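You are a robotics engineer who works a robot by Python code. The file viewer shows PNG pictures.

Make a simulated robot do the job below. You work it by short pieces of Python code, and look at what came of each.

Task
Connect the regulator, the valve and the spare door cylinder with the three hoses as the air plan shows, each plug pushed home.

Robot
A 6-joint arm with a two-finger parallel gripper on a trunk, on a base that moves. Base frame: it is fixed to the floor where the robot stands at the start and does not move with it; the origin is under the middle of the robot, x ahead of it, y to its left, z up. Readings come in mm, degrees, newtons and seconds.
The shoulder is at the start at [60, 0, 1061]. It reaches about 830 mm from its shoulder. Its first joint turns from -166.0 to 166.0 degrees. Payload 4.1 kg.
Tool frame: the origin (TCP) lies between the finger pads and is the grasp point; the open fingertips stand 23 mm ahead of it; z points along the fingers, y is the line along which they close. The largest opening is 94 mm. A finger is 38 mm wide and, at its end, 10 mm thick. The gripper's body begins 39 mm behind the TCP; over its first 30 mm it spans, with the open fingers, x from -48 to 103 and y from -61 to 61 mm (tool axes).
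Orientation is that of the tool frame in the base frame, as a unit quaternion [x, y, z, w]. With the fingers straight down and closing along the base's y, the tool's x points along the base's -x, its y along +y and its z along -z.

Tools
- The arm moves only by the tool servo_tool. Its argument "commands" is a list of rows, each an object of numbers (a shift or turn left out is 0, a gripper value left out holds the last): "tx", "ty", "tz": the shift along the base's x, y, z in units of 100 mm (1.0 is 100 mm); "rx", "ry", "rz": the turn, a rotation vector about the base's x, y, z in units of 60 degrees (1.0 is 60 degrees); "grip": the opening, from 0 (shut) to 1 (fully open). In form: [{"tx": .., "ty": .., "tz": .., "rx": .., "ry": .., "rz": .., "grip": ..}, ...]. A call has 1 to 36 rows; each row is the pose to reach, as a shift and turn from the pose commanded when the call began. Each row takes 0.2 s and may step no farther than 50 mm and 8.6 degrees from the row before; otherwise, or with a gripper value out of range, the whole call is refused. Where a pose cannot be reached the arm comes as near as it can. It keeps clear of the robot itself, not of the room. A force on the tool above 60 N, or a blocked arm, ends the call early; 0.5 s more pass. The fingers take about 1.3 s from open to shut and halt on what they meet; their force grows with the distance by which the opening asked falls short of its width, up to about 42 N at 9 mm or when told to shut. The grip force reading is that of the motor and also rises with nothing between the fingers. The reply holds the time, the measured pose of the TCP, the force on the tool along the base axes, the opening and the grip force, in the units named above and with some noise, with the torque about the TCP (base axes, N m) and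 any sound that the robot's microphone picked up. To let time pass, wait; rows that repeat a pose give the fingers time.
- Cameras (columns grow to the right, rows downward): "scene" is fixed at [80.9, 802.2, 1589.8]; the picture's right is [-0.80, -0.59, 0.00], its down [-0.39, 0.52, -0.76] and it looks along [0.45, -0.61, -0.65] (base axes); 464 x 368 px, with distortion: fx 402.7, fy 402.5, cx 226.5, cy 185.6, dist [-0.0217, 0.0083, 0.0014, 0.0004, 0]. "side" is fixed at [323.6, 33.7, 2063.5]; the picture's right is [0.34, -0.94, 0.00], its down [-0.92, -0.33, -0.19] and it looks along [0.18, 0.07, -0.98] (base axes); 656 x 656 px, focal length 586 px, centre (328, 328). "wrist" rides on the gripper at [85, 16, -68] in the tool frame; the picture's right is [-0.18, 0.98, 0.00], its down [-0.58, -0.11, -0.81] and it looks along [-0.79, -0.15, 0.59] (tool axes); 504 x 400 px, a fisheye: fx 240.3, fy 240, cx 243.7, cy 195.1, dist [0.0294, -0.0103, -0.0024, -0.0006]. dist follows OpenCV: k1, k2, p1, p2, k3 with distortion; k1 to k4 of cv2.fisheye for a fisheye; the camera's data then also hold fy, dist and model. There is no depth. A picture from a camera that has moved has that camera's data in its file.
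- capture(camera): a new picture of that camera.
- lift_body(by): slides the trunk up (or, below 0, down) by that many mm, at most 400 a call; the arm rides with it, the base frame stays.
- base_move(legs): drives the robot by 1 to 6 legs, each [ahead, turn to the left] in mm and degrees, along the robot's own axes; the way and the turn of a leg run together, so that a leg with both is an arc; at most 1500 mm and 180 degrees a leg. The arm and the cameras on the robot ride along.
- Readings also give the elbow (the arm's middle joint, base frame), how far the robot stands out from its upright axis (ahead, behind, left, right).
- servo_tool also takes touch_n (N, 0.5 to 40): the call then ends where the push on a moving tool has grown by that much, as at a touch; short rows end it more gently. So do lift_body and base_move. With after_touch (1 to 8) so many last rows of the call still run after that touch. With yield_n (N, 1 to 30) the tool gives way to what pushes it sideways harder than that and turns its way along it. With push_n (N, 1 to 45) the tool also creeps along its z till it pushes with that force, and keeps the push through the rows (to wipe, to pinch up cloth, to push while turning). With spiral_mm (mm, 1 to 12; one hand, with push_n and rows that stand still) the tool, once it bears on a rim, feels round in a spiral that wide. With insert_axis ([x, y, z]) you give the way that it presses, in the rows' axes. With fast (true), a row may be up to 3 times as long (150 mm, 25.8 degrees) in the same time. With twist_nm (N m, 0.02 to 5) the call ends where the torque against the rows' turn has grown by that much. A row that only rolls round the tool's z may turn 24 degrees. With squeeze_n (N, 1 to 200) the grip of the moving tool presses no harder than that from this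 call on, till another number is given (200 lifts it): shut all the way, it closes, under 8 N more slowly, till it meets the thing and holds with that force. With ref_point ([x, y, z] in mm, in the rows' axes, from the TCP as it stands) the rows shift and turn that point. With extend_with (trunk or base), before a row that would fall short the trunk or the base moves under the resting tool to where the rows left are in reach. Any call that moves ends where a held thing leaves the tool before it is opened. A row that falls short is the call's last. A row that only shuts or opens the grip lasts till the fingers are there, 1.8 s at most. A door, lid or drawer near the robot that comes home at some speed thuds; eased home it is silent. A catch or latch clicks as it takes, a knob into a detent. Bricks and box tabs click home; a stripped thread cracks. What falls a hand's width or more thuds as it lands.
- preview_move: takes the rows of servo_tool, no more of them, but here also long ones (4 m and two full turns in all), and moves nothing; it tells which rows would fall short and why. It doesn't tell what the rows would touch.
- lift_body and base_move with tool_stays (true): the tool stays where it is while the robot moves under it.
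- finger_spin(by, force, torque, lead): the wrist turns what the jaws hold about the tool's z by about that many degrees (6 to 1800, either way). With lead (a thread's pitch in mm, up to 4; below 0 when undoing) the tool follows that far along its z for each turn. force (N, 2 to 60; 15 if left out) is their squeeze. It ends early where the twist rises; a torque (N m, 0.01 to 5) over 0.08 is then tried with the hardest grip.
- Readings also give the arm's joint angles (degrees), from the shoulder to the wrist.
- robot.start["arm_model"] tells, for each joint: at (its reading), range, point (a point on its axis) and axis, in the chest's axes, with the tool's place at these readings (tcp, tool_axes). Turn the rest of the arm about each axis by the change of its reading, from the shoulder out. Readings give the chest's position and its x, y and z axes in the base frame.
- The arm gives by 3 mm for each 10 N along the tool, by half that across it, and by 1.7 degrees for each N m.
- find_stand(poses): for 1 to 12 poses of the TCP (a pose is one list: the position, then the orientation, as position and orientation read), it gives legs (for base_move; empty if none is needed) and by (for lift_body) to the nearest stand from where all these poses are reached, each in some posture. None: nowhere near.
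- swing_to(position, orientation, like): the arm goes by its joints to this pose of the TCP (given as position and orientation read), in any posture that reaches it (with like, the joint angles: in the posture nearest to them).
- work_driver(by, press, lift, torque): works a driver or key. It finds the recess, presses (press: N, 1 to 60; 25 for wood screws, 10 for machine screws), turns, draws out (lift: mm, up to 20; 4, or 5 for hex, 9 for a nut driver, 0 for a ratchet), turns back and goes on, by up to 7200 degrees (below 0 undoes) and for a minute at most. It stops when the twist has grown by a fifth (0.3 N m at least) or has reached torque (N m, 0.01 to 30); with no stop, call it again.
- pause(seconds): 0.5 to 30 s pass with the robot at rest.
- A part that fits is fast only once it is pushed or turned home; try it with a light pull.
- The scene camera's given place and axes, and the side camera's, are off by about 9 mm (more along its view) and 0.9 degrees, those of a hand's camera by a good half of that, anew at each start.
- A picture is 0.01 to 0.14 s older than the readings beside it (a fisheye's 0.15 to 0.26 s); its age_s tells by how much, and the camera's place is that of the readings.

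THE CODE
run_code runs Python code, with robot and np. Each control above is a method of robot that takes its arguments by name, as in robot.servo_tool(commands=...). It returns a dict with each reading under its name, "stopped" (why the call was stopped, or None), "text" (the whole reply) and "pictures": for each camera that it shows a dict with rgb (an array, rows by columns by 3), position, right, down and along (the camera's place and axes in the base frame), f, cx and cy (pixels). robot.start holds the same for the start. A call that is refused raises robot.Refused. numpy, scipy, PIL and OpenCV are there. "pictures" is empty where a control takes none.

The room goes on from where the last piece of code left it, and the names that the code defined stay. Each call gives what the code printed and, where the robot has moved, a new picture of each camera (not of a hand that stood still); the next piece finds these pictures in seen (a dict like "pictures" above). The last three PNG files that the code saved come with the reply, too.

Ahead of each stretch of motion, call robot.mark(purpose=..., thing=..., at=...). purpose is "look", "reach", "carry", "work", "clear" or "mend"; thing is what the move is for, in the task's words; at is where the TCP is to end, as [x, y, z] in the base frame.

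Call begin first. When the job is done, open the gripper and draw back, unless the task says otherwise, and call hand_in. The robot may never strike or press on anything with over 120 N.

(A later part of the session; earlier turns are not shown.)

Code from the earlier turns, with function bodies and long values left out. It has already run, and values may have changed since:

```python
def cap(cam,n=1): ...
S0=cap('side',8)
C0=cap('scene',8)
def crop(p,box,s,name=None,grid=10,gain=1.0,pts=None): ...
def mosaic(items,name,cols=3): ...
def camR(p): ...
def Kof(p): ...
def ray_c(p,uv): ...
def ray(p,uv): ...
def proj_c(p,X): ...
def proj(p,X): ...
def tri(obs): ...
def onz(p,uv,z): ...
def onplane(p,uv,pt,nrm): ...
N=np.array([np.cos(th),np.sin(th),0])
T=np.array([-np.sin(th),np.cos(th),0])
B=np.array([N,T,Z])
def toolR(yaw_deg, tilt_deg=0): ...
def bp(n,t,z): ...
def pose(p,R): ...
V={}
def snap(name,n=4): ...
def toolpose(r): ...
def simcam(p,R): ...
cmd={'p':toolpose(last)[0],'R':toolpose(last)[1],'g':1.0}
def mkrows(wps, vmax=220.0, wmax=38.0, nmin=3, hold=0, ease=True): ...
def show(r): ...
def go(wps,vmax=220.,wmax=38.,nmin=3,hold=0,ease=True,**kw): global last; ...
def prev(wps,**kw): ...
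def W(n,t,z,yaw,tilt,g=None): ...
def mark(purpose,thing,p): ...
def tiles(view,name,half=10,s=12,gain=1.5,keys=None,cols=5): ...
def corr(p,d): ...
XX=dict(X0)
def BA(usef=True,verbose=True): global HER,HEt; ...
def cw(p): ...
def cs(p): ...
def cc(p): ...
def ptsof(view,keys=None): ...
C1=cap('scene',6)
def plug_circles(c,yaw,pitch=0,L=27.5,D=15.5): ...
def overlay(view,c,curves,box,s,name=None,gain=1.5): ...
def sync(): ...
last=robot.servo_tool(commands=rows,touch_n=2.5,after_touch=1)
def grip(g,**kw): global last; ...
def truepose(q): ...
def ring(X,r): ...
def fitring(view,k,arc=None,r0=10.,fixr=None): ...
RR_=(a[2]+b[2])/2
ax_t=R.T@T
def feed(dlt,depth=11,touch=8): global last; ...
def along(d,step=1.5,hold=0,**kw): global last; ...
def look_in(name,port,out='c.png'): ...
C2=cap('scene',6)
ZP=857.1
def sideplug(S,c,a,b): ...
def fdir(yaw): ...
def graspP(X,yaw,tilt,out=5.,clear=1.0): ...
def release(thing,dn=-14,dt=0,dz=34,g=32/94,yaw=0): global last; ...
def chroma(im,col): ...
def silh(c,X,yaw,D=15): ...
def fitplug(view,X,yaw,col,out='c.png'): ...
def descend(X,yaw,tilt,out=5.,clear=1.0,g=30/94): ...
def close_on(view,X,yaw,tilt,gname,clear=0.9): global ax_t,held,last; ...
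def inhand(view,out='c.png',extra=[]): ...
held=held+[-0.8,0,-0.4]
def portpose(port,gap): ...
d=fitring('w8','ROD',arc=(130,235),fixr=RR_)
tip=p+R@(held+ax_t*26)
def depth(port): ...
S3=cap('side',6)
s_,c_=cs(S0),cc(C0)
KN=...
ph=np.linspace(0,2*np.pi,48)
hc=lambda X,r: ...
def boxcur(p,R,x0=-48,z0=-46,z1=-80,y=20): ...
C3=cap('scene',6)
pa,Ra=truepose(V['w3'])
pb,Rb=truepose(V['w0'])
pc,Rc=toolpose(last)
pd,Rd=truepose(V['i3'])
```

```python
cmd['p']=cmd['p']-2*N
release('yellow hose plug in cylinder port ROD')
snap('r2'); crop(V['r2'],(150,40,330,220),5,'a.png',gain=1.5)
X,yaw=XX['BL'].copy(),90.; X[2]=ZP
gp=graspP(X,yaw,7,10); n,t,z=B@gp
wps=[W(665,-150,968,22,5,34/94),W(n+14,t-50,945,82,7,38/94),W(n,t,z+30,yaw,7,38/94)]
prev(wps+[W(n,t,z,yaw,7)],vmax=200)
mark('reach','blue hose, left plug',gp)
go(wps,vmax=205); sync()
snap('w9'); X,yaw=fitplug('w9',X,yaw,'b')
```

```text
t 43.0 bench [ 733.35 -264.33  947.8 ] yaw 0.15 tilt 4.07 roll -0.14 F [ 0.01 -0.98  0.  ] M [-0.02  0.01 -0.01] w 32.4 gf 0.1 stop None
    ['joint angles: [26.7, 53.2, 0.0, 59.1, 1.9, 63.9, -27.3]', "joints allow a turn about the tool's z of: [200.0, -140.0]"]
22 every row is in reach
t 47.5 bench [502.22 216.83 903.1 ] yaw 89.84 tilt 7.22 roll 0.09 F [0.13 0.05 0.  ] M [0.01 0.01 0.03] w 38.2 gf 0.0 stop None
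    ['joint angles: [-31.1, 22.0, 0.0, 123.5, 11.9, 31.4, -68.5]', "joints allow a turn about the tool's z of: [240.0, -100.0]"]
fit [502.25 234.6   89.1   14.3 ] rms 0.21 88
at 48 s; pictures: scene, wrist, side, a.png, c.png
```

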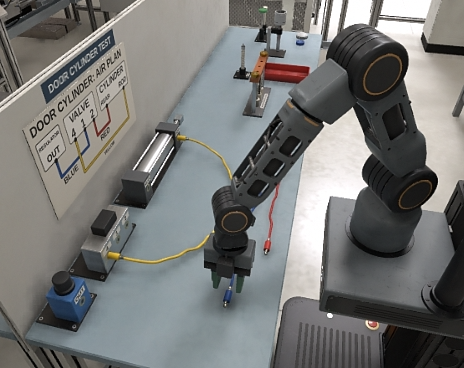

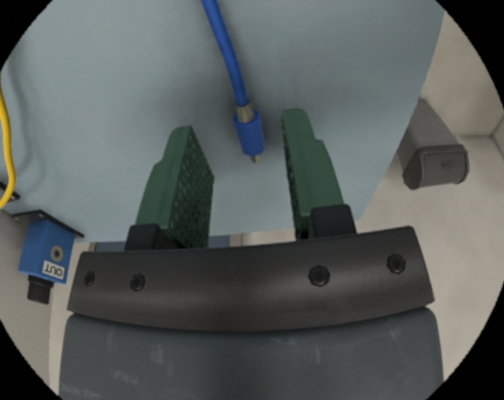

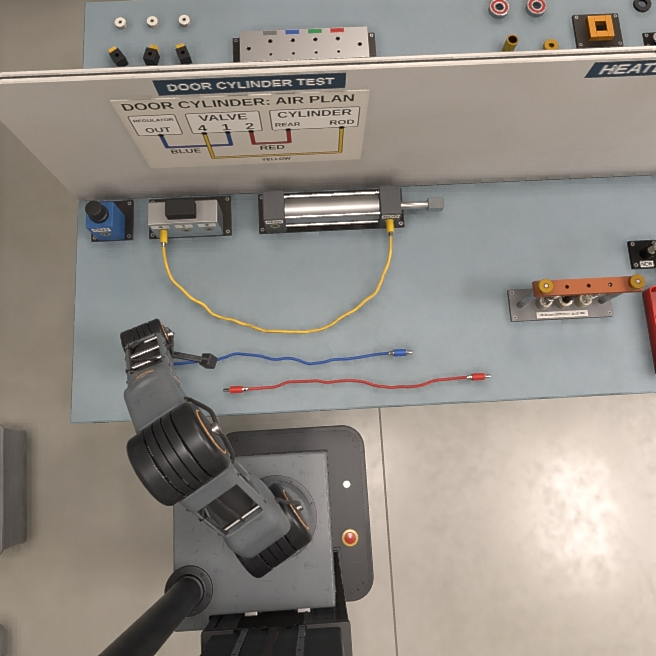

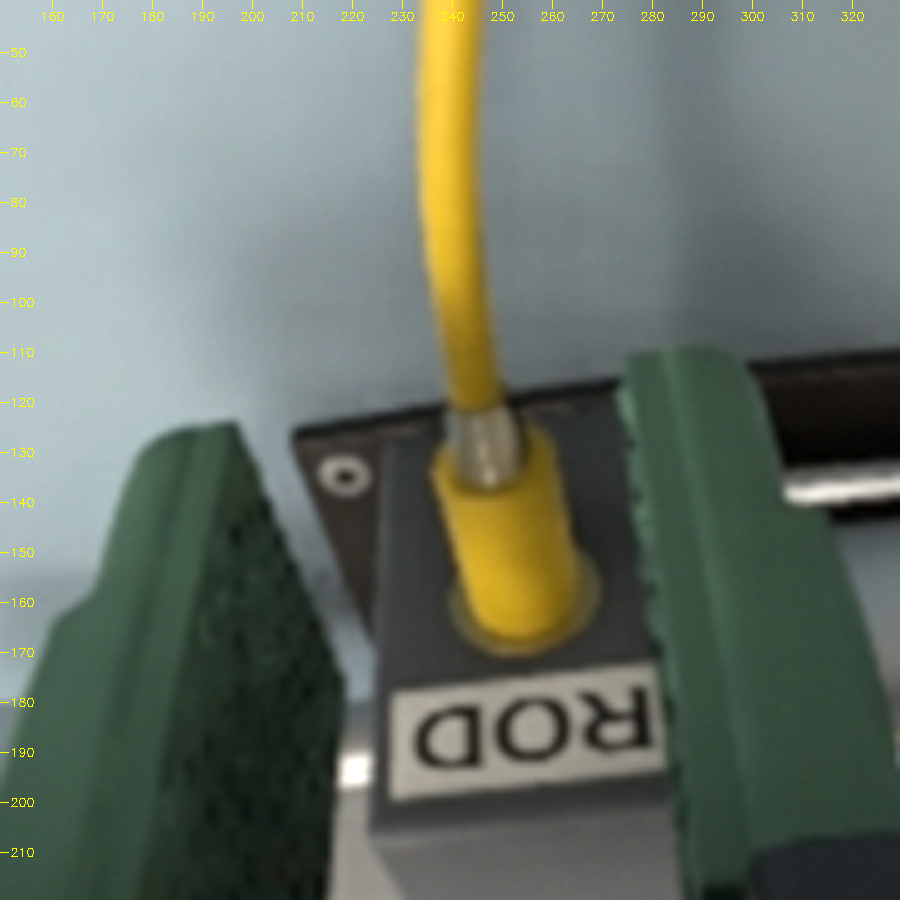

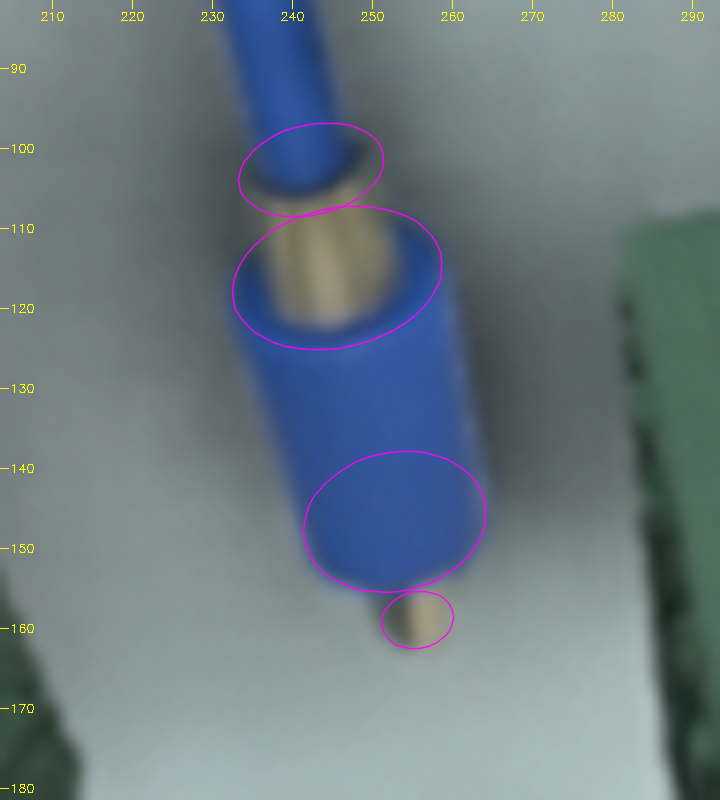

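```python
def sync2(view): 
    cmd['p']=(truepose(V[view])[0]+toolpose(last)[0])/2; print('at',B@cmd['p'])
sync2('w9'); yaw=89.6
descend(X,yaw,7,out=10,clear=0.8)
snap('w10'); X7,yaw7=fitplug('w10',X,yaw,'b','a.png')
close_on('w10',X7,yaw7,7,'g3',clear=0.8);
```

```text
at [503.03 217.26 903.13]
t 49.0 bench [502.56 214.07 875.3 ] yaw 89.84 tilt 7.22 roll 0.09 F [-0.73  0.32  0.6 ] M [-0.01 -0.01 -0.02] w 30.7 gf 0.0 stop None
    ['joint angles: [-30.7, 26.1, 0.0, 123.9, 13.7, 27.0, -70.9]', "joints allow a turn about the tool's z of: [240.0, -100.0]"]
fit [501.87 235.24  89.74  14.33] rms 0.27 68
adjust [-1.38  0.01 -0.69]
t 49.9 bench [500.71 215.09 876.  ] yaw 89.84 tilt 7.22 roll 0.09 F [-0.63  0.05  0.7 ] M [ 0.05  0.01 -0.01] w 13.3 gf 41.9 stop None
    ['joint angles: [-31.0, 25.9, 0.0, 124.2, 13.8, 26.8, -70.7]', "joints allow a turn about the tool's z of: [240.0, -100.0]"]
held [-17.24  -0.39  19.83]
at 50 s; pictures: scene, wrist, side, a.png, c.png
```

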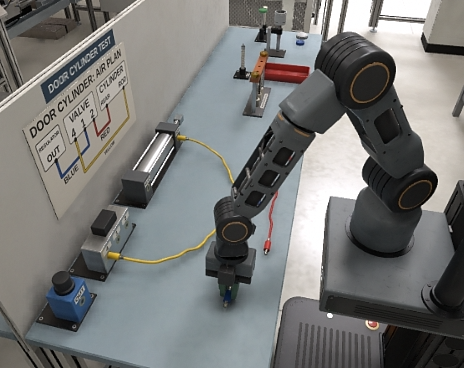

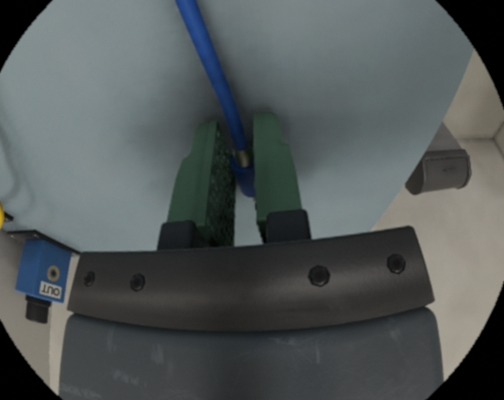

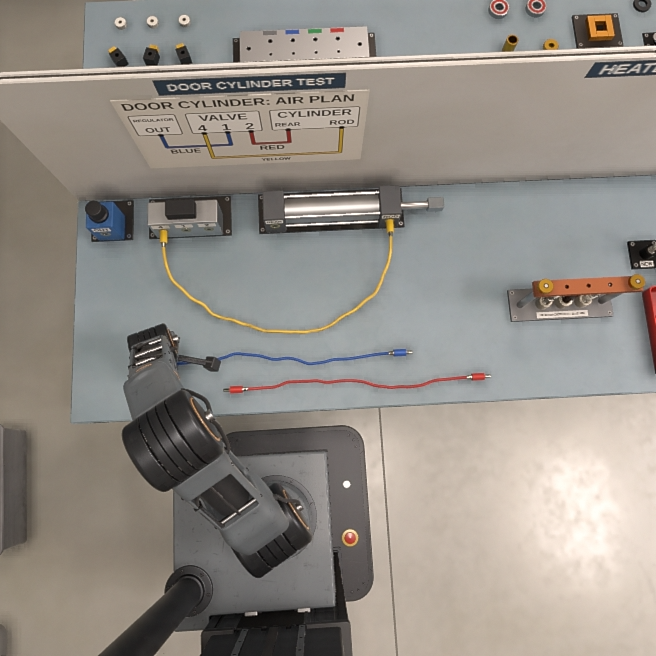

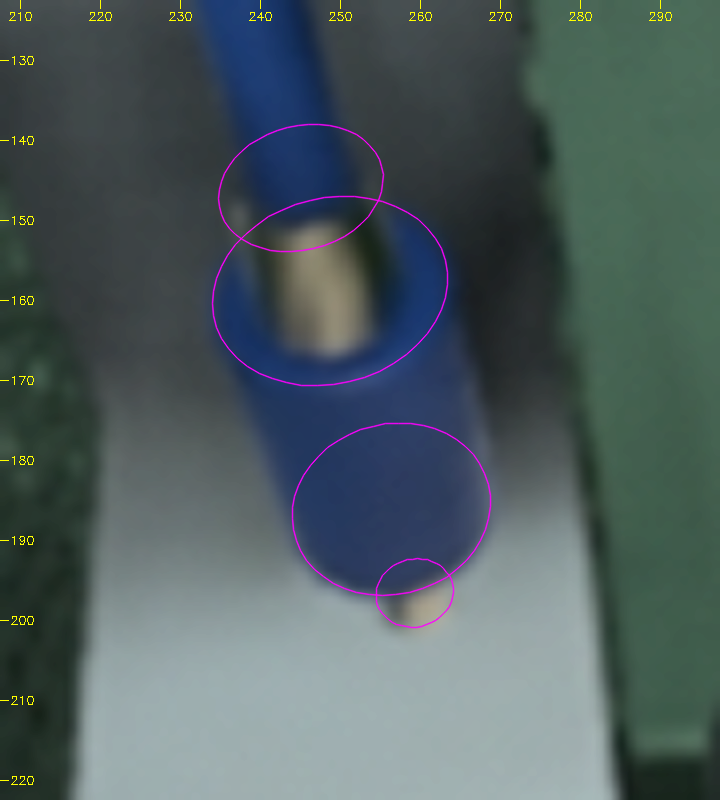

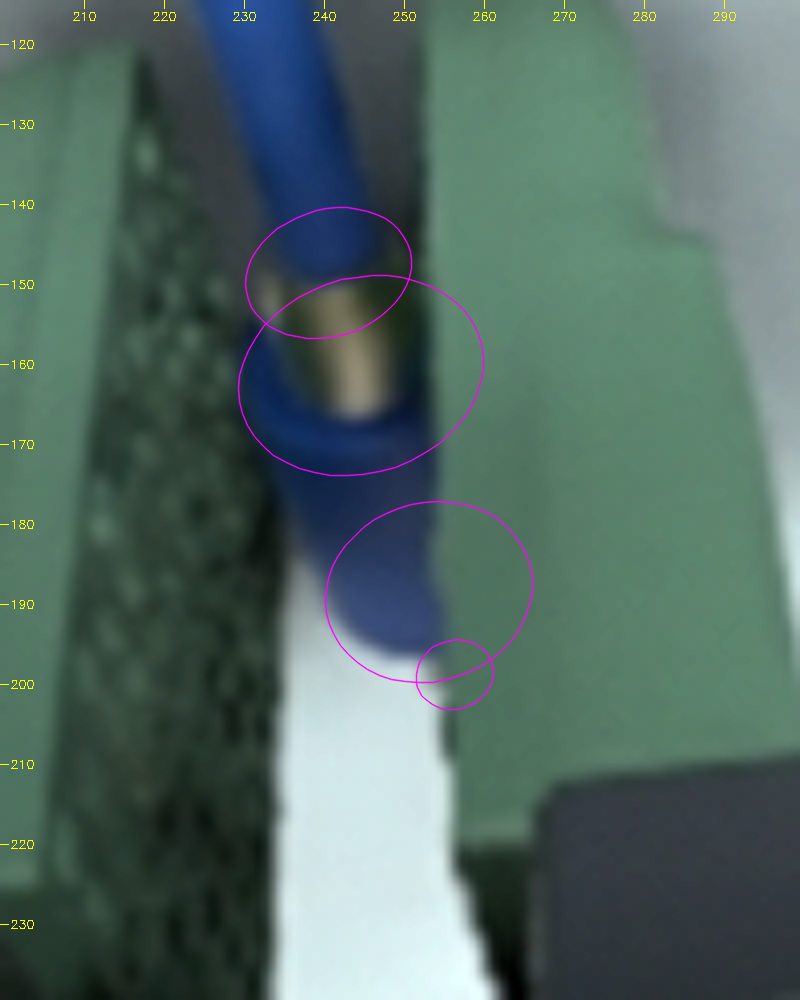

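```python
def set_front(v_front):
    # shift the held plug across the line of sight so that its front arc ends at this picture row
    global held
    tc=cw(simcam(np.zeros(3),np.eye(3))); ph=np.linspace(0,2*np.pi,96); u=np.array([0,1.,0]); w=np.cross(ax_t,u)
    for _ in range(4):
        c0=held+13*ax_t; d=c0-tc['position']; d[1]=0; d/=np.linalg.norm(d); e=np.cross(d,u)
        f=lambda h: proj(tc,h+13*ax_t+7.3*(np.outer(np.cos(ph),u)+np.outer(np.sin(ph),w)))[:,1].max()
        held=held+e*(v_front-f(held))/(f(held+e)-f(held))
    print('held',held)
p,R=truepose(V['w10']); print(R.T@(X7-p))
set_front(196.6)
pp_,tl=portpose('OUT',16); n,t,z=B@pp_; print(n,t,z,tl)
wps=[W(502,240,902,88,7),W(540,345,914,58,7),W(640,350,916,16,7),W(n,t,z,0,7)]
prev(wps+[W(n+36,t,z,0,7)])
mark('carry','blue hose plug to regulator port OUT',portpose('OUT',-13)[0])
go(wps,vmax=170); sync()
snap('w11'); pp=ptsof('w11')
crop(V['w11'],(0,90,440,260),3.5,'a.png',gain=1.6,grid=20,pts=list(pp.values()))
d=fitring('w11','OUT',arc=(130,235),fixr=RR_)
inhand('w11',extra=[ring(d[1],10.4)])
p,R=truepose(V['w11']); tip=p+R@(held+ax_t*26); print('port-tip',B@(XX['OUT']-tip),B@(d[1]-tip))
```

```text
[-17.72   1.91  21.65]
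held [-16.2    0.    21.16]
717.4531062189836 337.07346612910345 913.4782988978799 7.252773351206361
18 every row is in reach
t 54.0 bench [717.94 336.46 914.6 ] yaw 0.27 tilt 7.08 roll -0.31 F [-0.11 -0.5  -0.5 ] M [ 0.   -0.02  0.03] w 13.3 gf 41.9 stop None
    ['joint angles: [-33.0, 59.3, 0.0, 53.8, -4.6, 61.2, 35.1]', "joints allow a turn about the tool's z of: [130.0, -200.0]"]
w11 OUT n 27 dt,dz,r [ 0.73  1.44 10.42] rms 0.12 [261.56 207.61]
port-tip [15.96  0.77 -1.02] [15.96  1.5   0.42]
at 54 s; pictures: scene, wrist, side, a.png, c.png
```

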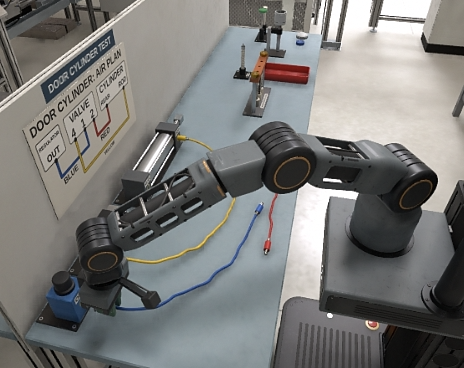

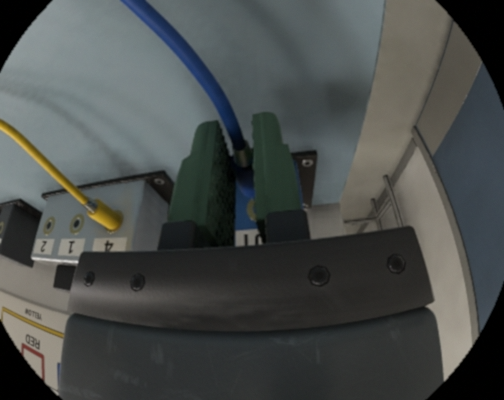

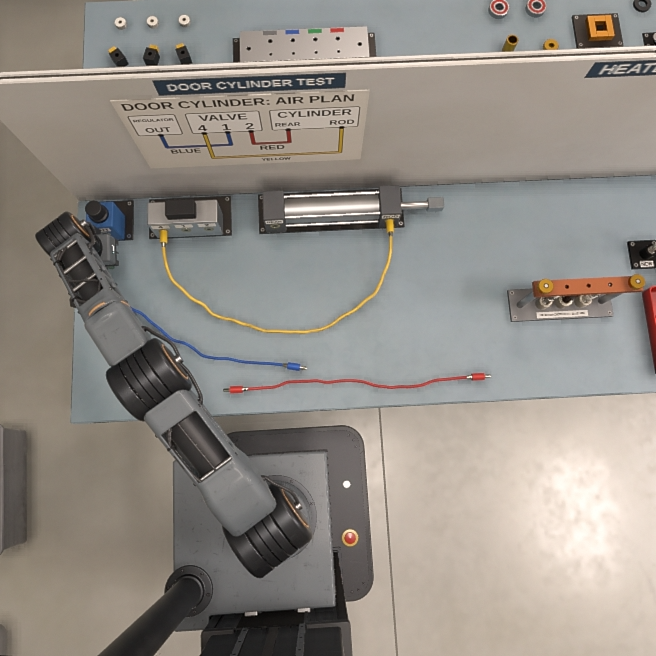

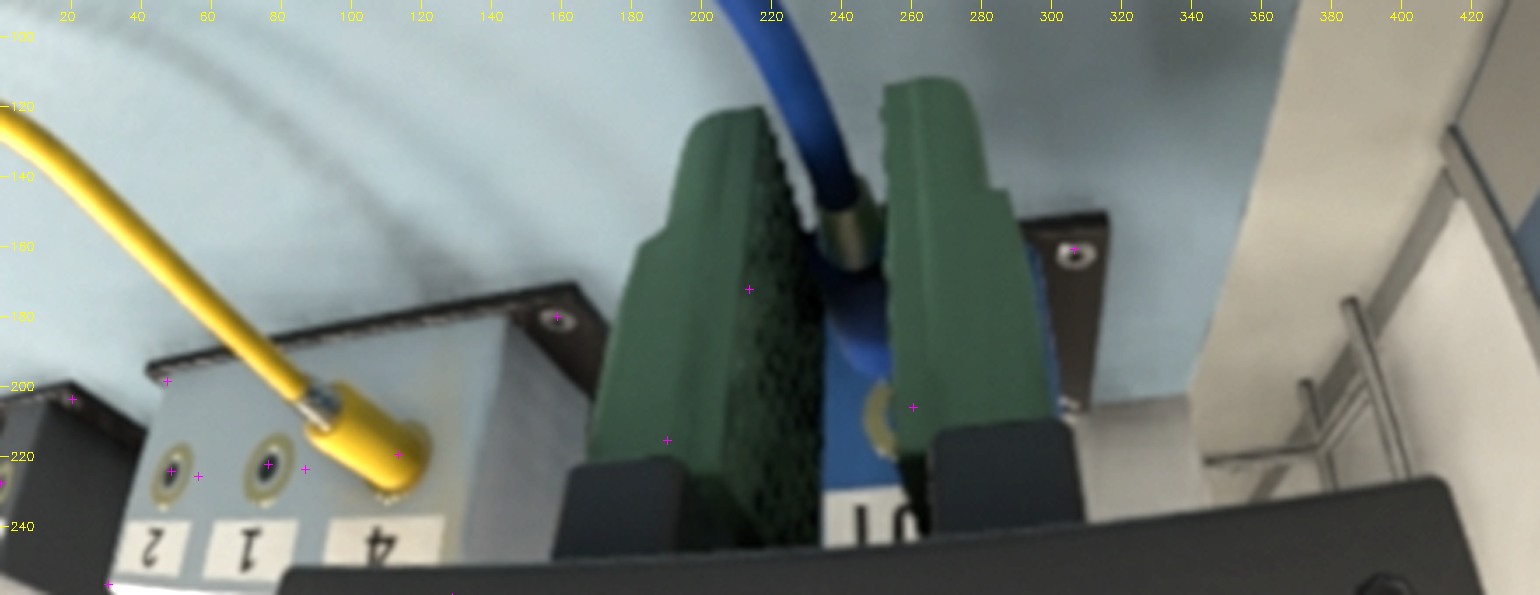

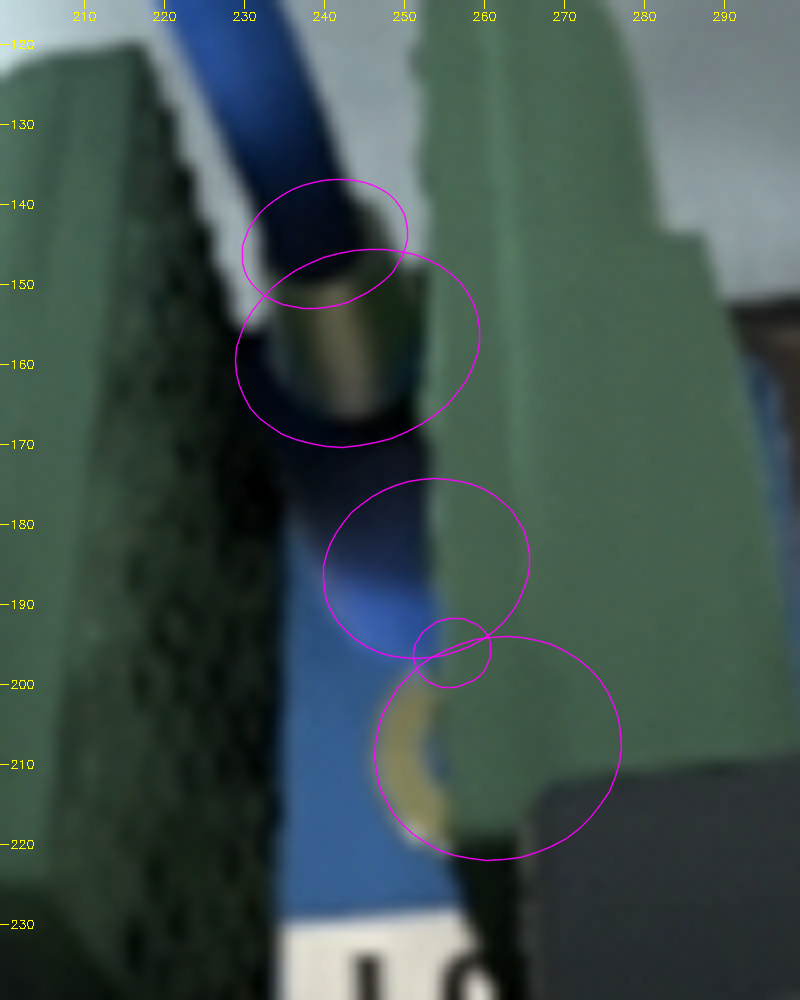

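```python
mark('work','blue hose plug into regulator port OUT',portpose('OUT',-13)[0])
feed(np.array([16,1.3,0.1])); print('depth',depth('OUT'))
if depth('OUT')>4.5:
    along(11,touch_n=30); print('depth',depth('OUT'))
snap('i5'); inhand('i5',extra=[ring(XX['OUT'],10.4)])
C4=cap('scene',6); S4=cap('side',6); p,R=toolpose(last)
overlay(C4,cc(C4),boxcur(p,R,-46,-48,-80,16)[:1]+[hc(KN,15.5)],(40,255,120,330),10,'a.png')
crop(S4,(270,350,320,390),14,'b.png',grid=5)
```

```text
t 56.4 bench [741.4  336.59 913.4 ] yaw 0.38 tilt 6.97 roll -0.29 F [-5.63 -0.19  2.7 ] M [-0.02  0.04  0.04] w 13.3 gf 42.5 stop None
    ['joint angles: [-31.9, 65.8, 0.0, 41.7, -4.3, 66.8, 33.4]', "joints allow a turn about the tool's z of: [130.0, -200.0]"]
depth 7.85330844737301
t 58.1 bench [747.4  337.38 913.2 ] yaw 0.12 tilt 6.42 roll -0.63 F [-21.6  -5.4   3.8] M [-0.12  0.17 -0.18] w 13.3 gf 42.2 stop None
    ['joint angles: [-31.6, 70.0, 0.0, 33.8, -4.1, 71.3, 33.0]', "joints allow a turn about the tool's z of: [140.0, -200.0]", 'heard: snap']
depth 13.672179982929979
at 58 s; pictures: scene, wrist, side, c.png, a.png, b.png
```

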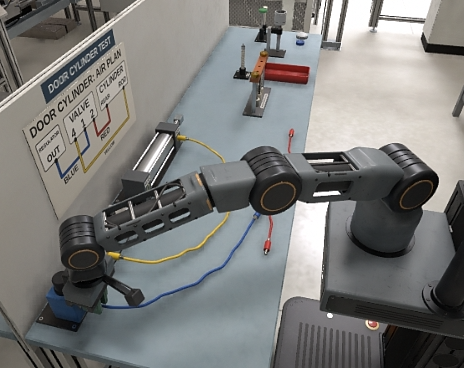

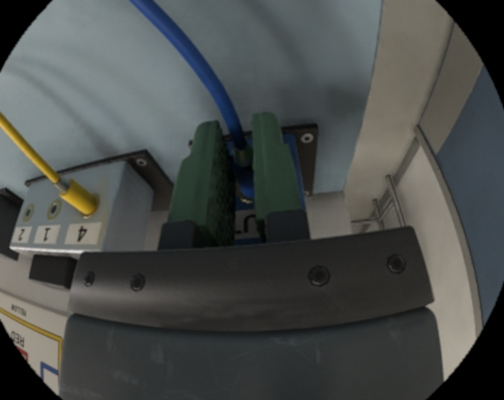

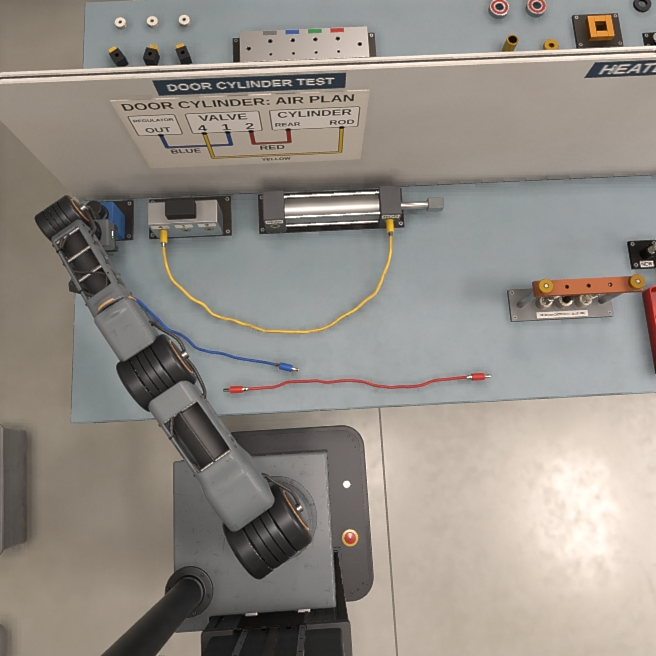

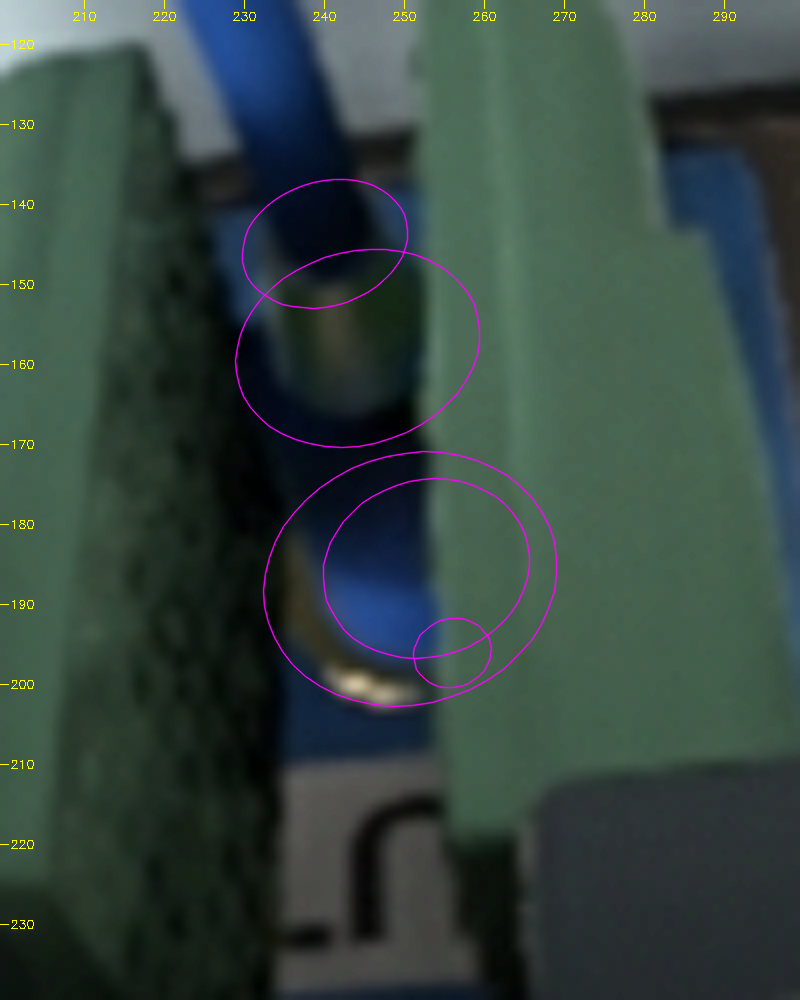

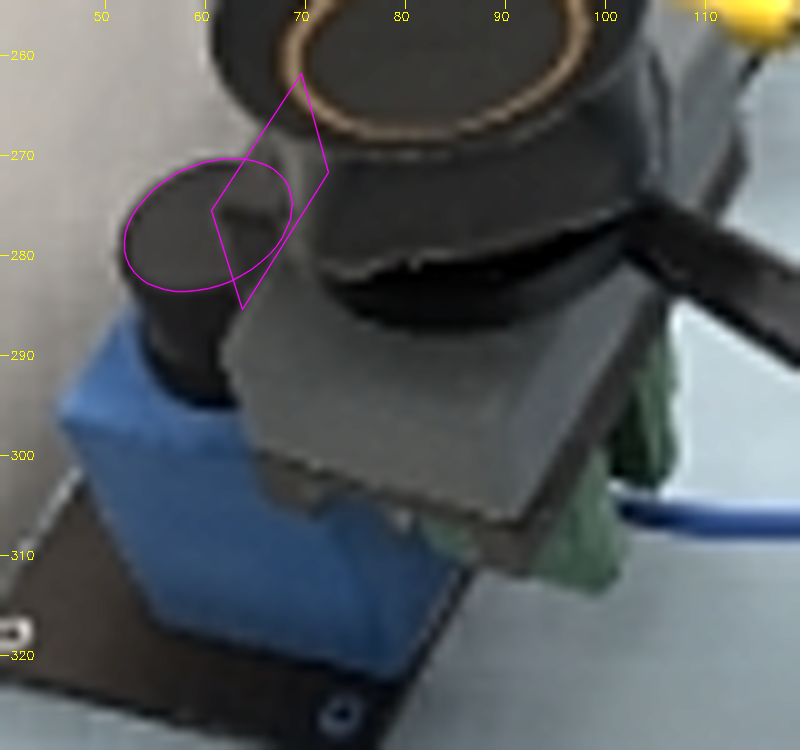

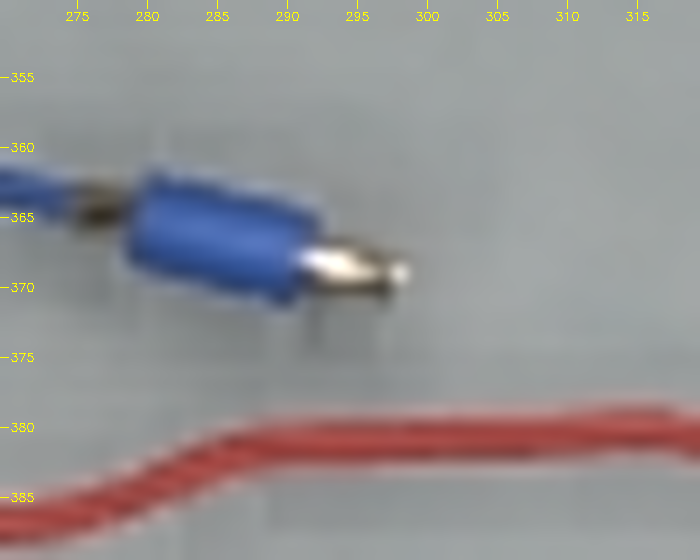

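```python
d0=depth('OUT'); along(-9,step=2.5,hold=2,touch_n=34); print('depth',depth('OUT'))
if d0-depth('OUT')<1.2 and N@np.array(last['contact_force'])>1.5:
    cmd['p']=cmd['p']-3*N
    release('blue hose plug in regulator port OUT',dn=-18)
    snap('r3'); crop(V['r3'],(150,40,330,220),5,'a.png',gain=1.5)
    X,yaw=sideplug(S4,(285.3,366.6),(274.5,364.0),(298,369.4))
    gp=graspP(X,yaw,5,7); n,t,z=B@gp
    wps=[W(640,235,965,-28,6,32/94),W(n+18,t+35,940,yaw+10,5,30/94),W(n,t,z+30,yaw,5,30/94)]
    prev(wps+[W(n,t,z,yaw,5)],vmax=200)
    mark('reach','blue hose, right plug',gp)
    go(wps,vmax=205); sync()
    snap('w12'); X,yaw=fitplug('w12',X,yaw,'b')
```

```text
t 59.5 bench [747.35 338.28 914.  ] yaw 0.28 tilt 7.35 roll -0.13 F [6.73 1.46 0.5 ] M [ 0.04 -0.07  0.07] w 13.3 gf 41.7 stop None
    ['mean force: [3.86, 2.99, 1.11]', 'joint angles: [-31.8, 66.9, 0.0, 39.5, -4.3, 67.4, 33.2]', "joints allow a turn about the tool's z of: [140.0, -200.0]"]
depth 13.932021772793687
t 62.6 bench [728.43 338.58 946.3 ] yaw 0.39 tilt 7.24 roll -0.11 F [-0.47 -0.34  0.8 ] M [-0.01 -0.02  0.  ] w 32.1 gf 0.1 stop None
    ['joint angles: [-32.6, 59.4, 0.0, 48.0, -4.5, 66.6, 34.1]', "joints allow a turn about the tool's z of: [130.0, -200.0]"]
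plug [482.04 -28.58 857.1 ] yaw -105.95774558445717
21 every row is in reach
t 67.0 bench [486.19 -14.06 908.  ] yaw -105.84 tilt 4.95 roll -0.08 F [-0.09 -0.72  0.1 ] M [ 0.01 -0.03 -0.01] w 29.3 gf 0.1 stop None
    ['joint angles: [0.7, 13.0, 0.0, 137.1, -8.8, 31.8, 113.2]', "joints allow a turn about the tool's z of: [60.0, -280.0]"]
fit [ 480.38  -27.48 -106.76   14.1 ] rms 0.18 88
at 67 s; pictures: scene, wrist, side, a.png, c.png
```

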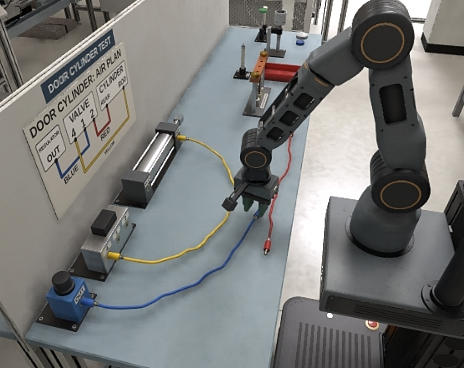

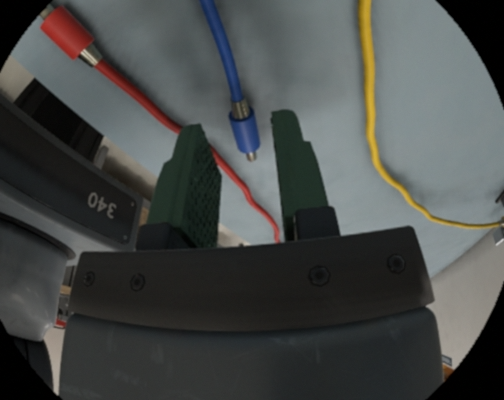

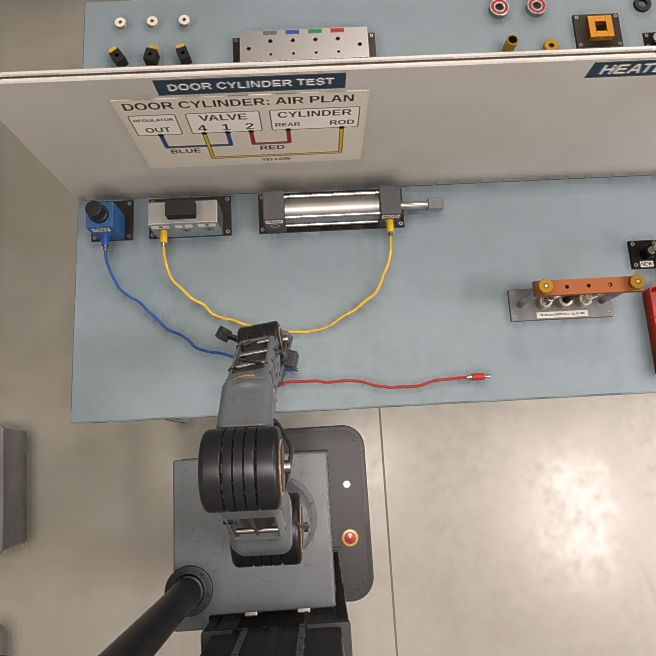

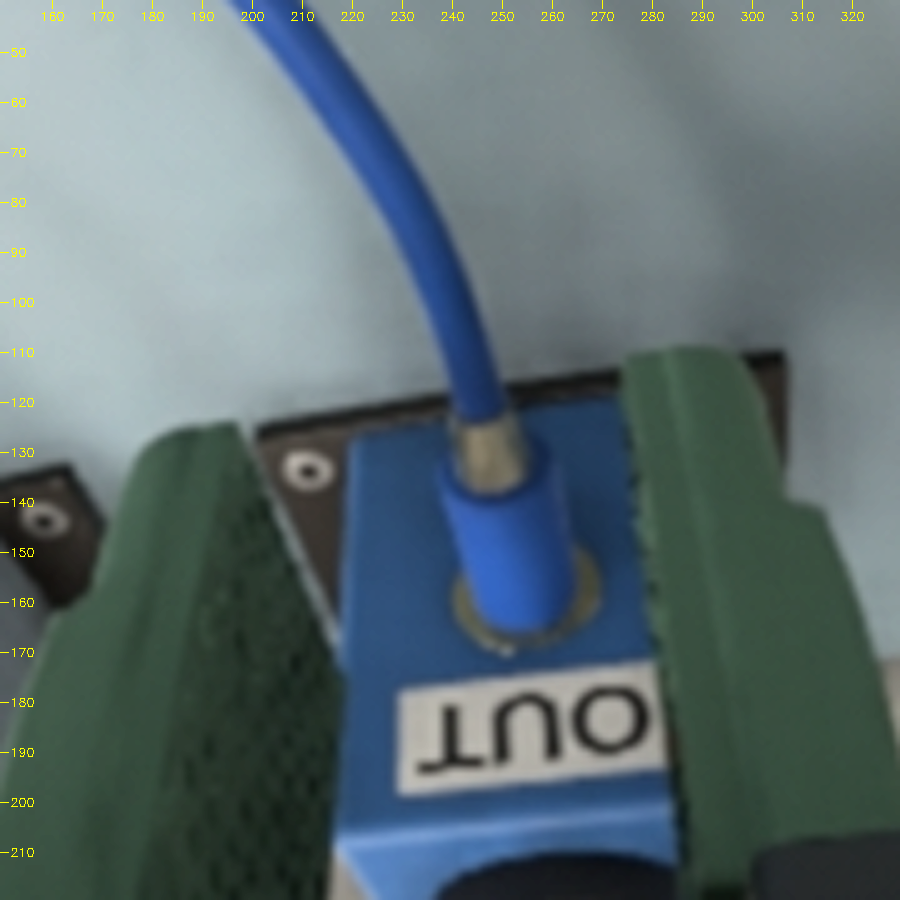

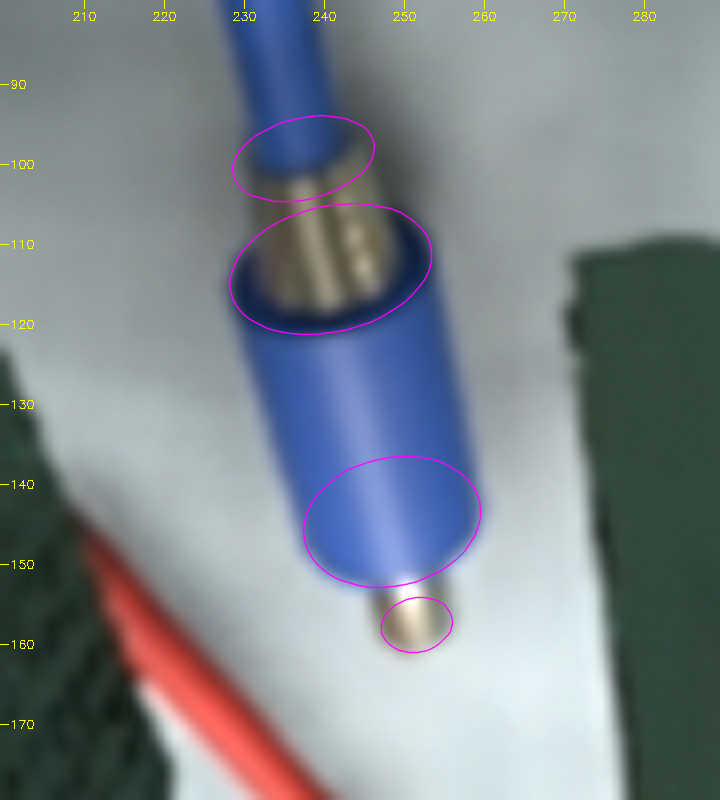

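```python
c=cw(V['w12']); gaps=[]
for uv in [(175,126),(212,152),(226,172)]:
    q=onz(c,uv,852.5)-X; print('along %.1f side %.1f'%(q@fdir(yaw),q@fdir(yaw+90))); gaps.append(abs(q@fdir(yaw+90)))
sync2('w12')
if min(gaps[:2])>25:
    descend(X,yaw,5,out=7,clear=1.0,g=23/94)
    snap('w13'); X7,yaw7=fitplug('w13',X,yaw,'b','a.png')
    p,R=truepose(V['w13']); print('pre',R.T@(X7-p))
    close_on('w13',X7,yaw,5,'g4',clear=1.0);
```

```text
along -8.0 side -41.9
along 20.3 side -26.2
along 44.4 side -22.2
at [485.92 -13.73 907.3 ]
t 68.3 bench [483.48 -15.29 873.9 ] yaw -106.40 tilt 4.87 roll 0.03 F [-0.44 -1.01  2.5 ] M [-0.01 -0.07 -0.02] w 23.6 gf 0.1 stop None
    ['joint angles: [0.6, 18.7, 0.0, 137.6, -10.8, 25.6, 116.0]', "joints allow a turn about the tool's z of: [50.0, -290.0]"]
fit [ 481.55  -26.48 -106.58   13.85] rms 0.25 89
pre [-11.62   1.24  18.36]
adjust [ 1.26 -0.38  0.62]
t 69.4 bench [485.01 -15.29 873.7 ] yaw -106.40 tilt 4.87 roll 0.03 F [ 1.02  0.1  -0.4 ] M [-0.01  0.04  0.  ] w 13.3 gf 42.5 stop None
    ['joint angles: [0.6, 18.8, 0.0, 137.3, -10.7, 25.7, 115.9]', "joints allow a turn about the tool's z of: [50.0, -290.0]"]
held [-11.89  -0.18  18.8 ]
at 69 s; pictures: scene, wrist, side, a.png, c.png
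```

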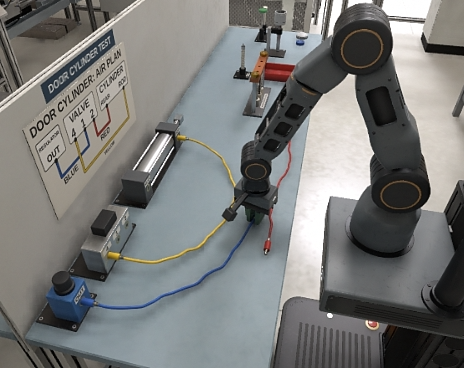

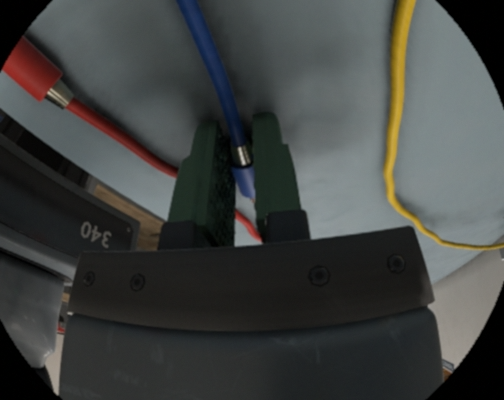

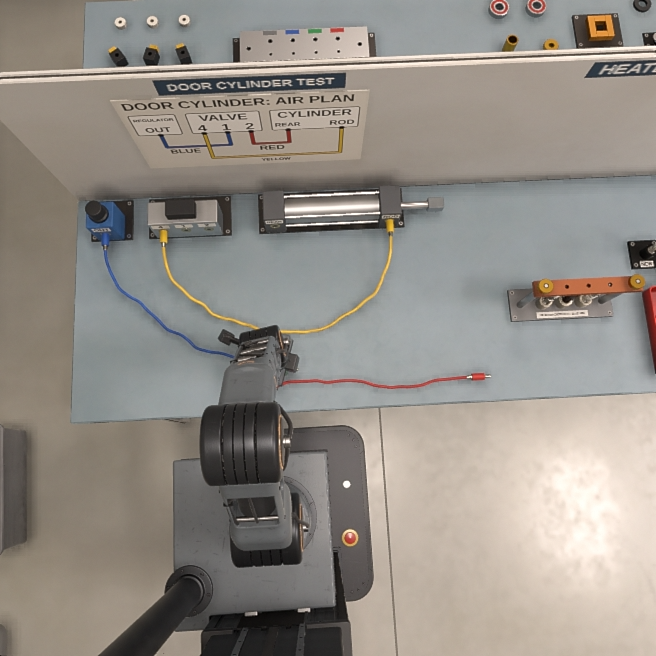

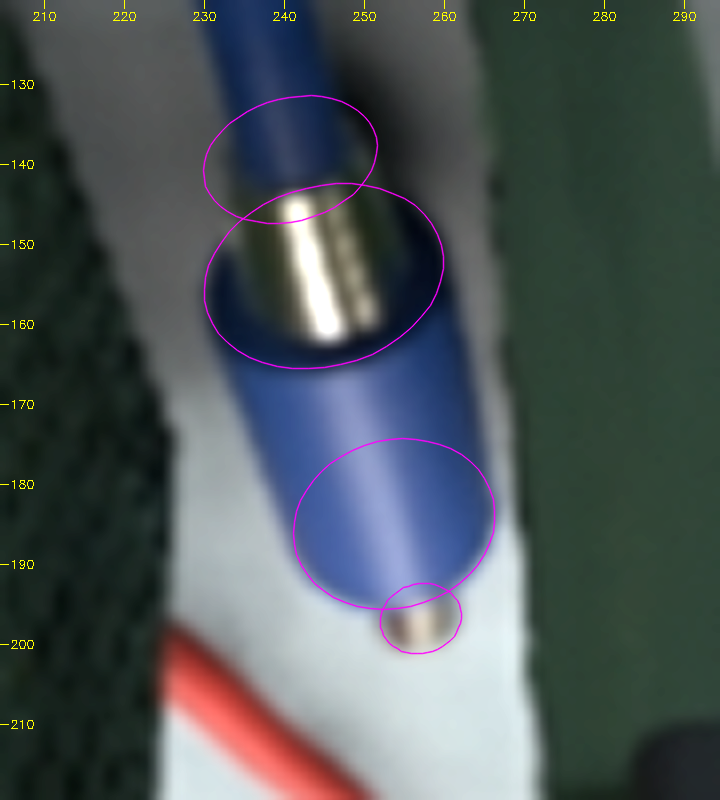

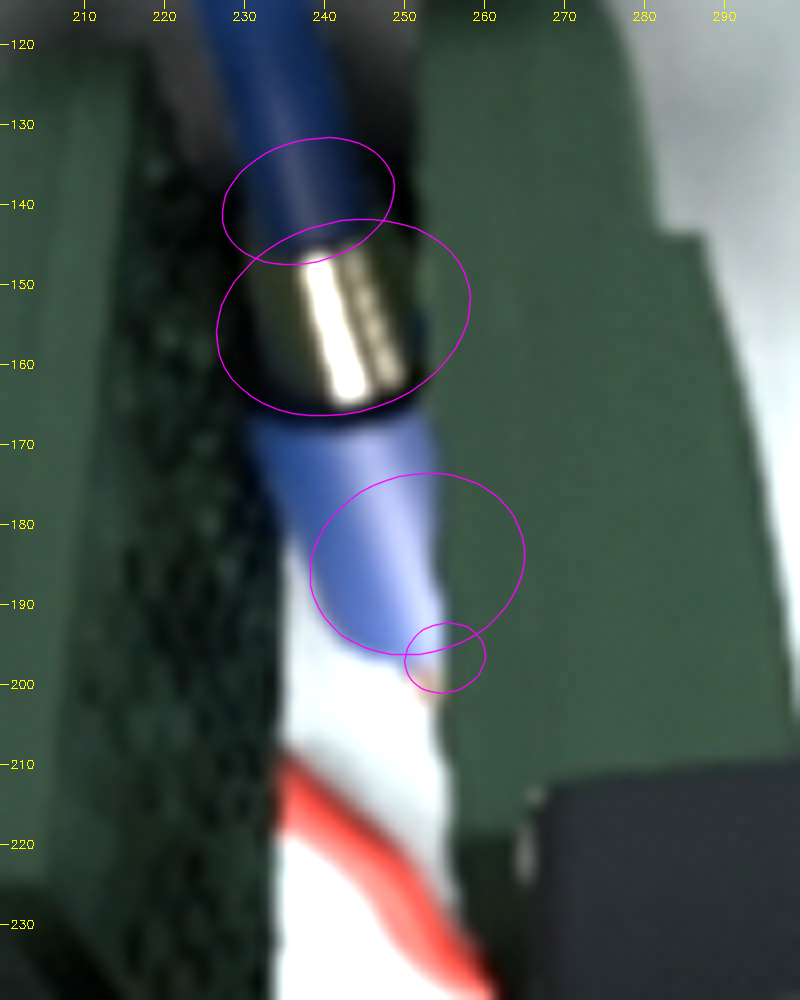

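```python
set_front(197.3)
pp_,tl=portpose('V1',16); n,t,z=B@pp_; print(n,t,z,tl)
wps=[W(494,0,906,-102,5),W(600,85,945,-50,5),W(690,160,921,-7,5),W(n,t,z,0,5)]
prev(wps+[W(n+36,t,z,0,5)])
mark('carry','blue hose plug to valve port 1',portpose('V1',-13)[0])
go(wps,vmax=170); sync()
def aim(view,port):
    snap(view); pp=ptsof(view)
    crop(V[view],(0,90,504,260),3,'a.png',gain=1.6,grid=20,pts=list(pp.values()))
    d=fitring(view,port,arc=(130,235),fixr=RR_)
    inhand(view,extra=[ring(d[1],10.4)])
    p,R=truepose(V[view]); tip=p+R@(held+ax_t*26); print('port-tip',B@(XX[port]-tip),B@(d[1]-tip)); return B@(d[1]-tip)
dl=aim('w14','V1')
```

```text
held [-12.28   0.    18.32]
722.5654232796481 167.89972273689207 911.6865067044173 4.825005970798059
20 every row is in reach
t 73.9 bench [724.04 170.63 910.9 ] yaw 0.16 tilt 5.17 roll 0.10 F [-0.26  0.66  0.3 ] M [-0.03 -0.01 -0.01] w 13.3 gf 41.4 stop None
    ['joint angles: [-17.5, 46.3, 0.0, 78.5, -2.0, 50.4, 19.0]', "joints allow a turn about the tool's z of: [150.0, -190.0]"]
w14 V1 n 27 dt,dz,r [ 0.17  0.5  10.42] rms 0.13 [257.45 209.84]
port-tip [14.74 -0.92 -0.02] [14.74 -0.75  0.49]
at 74 s; pictures: scene, wrist, side, a.png, c.png
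```

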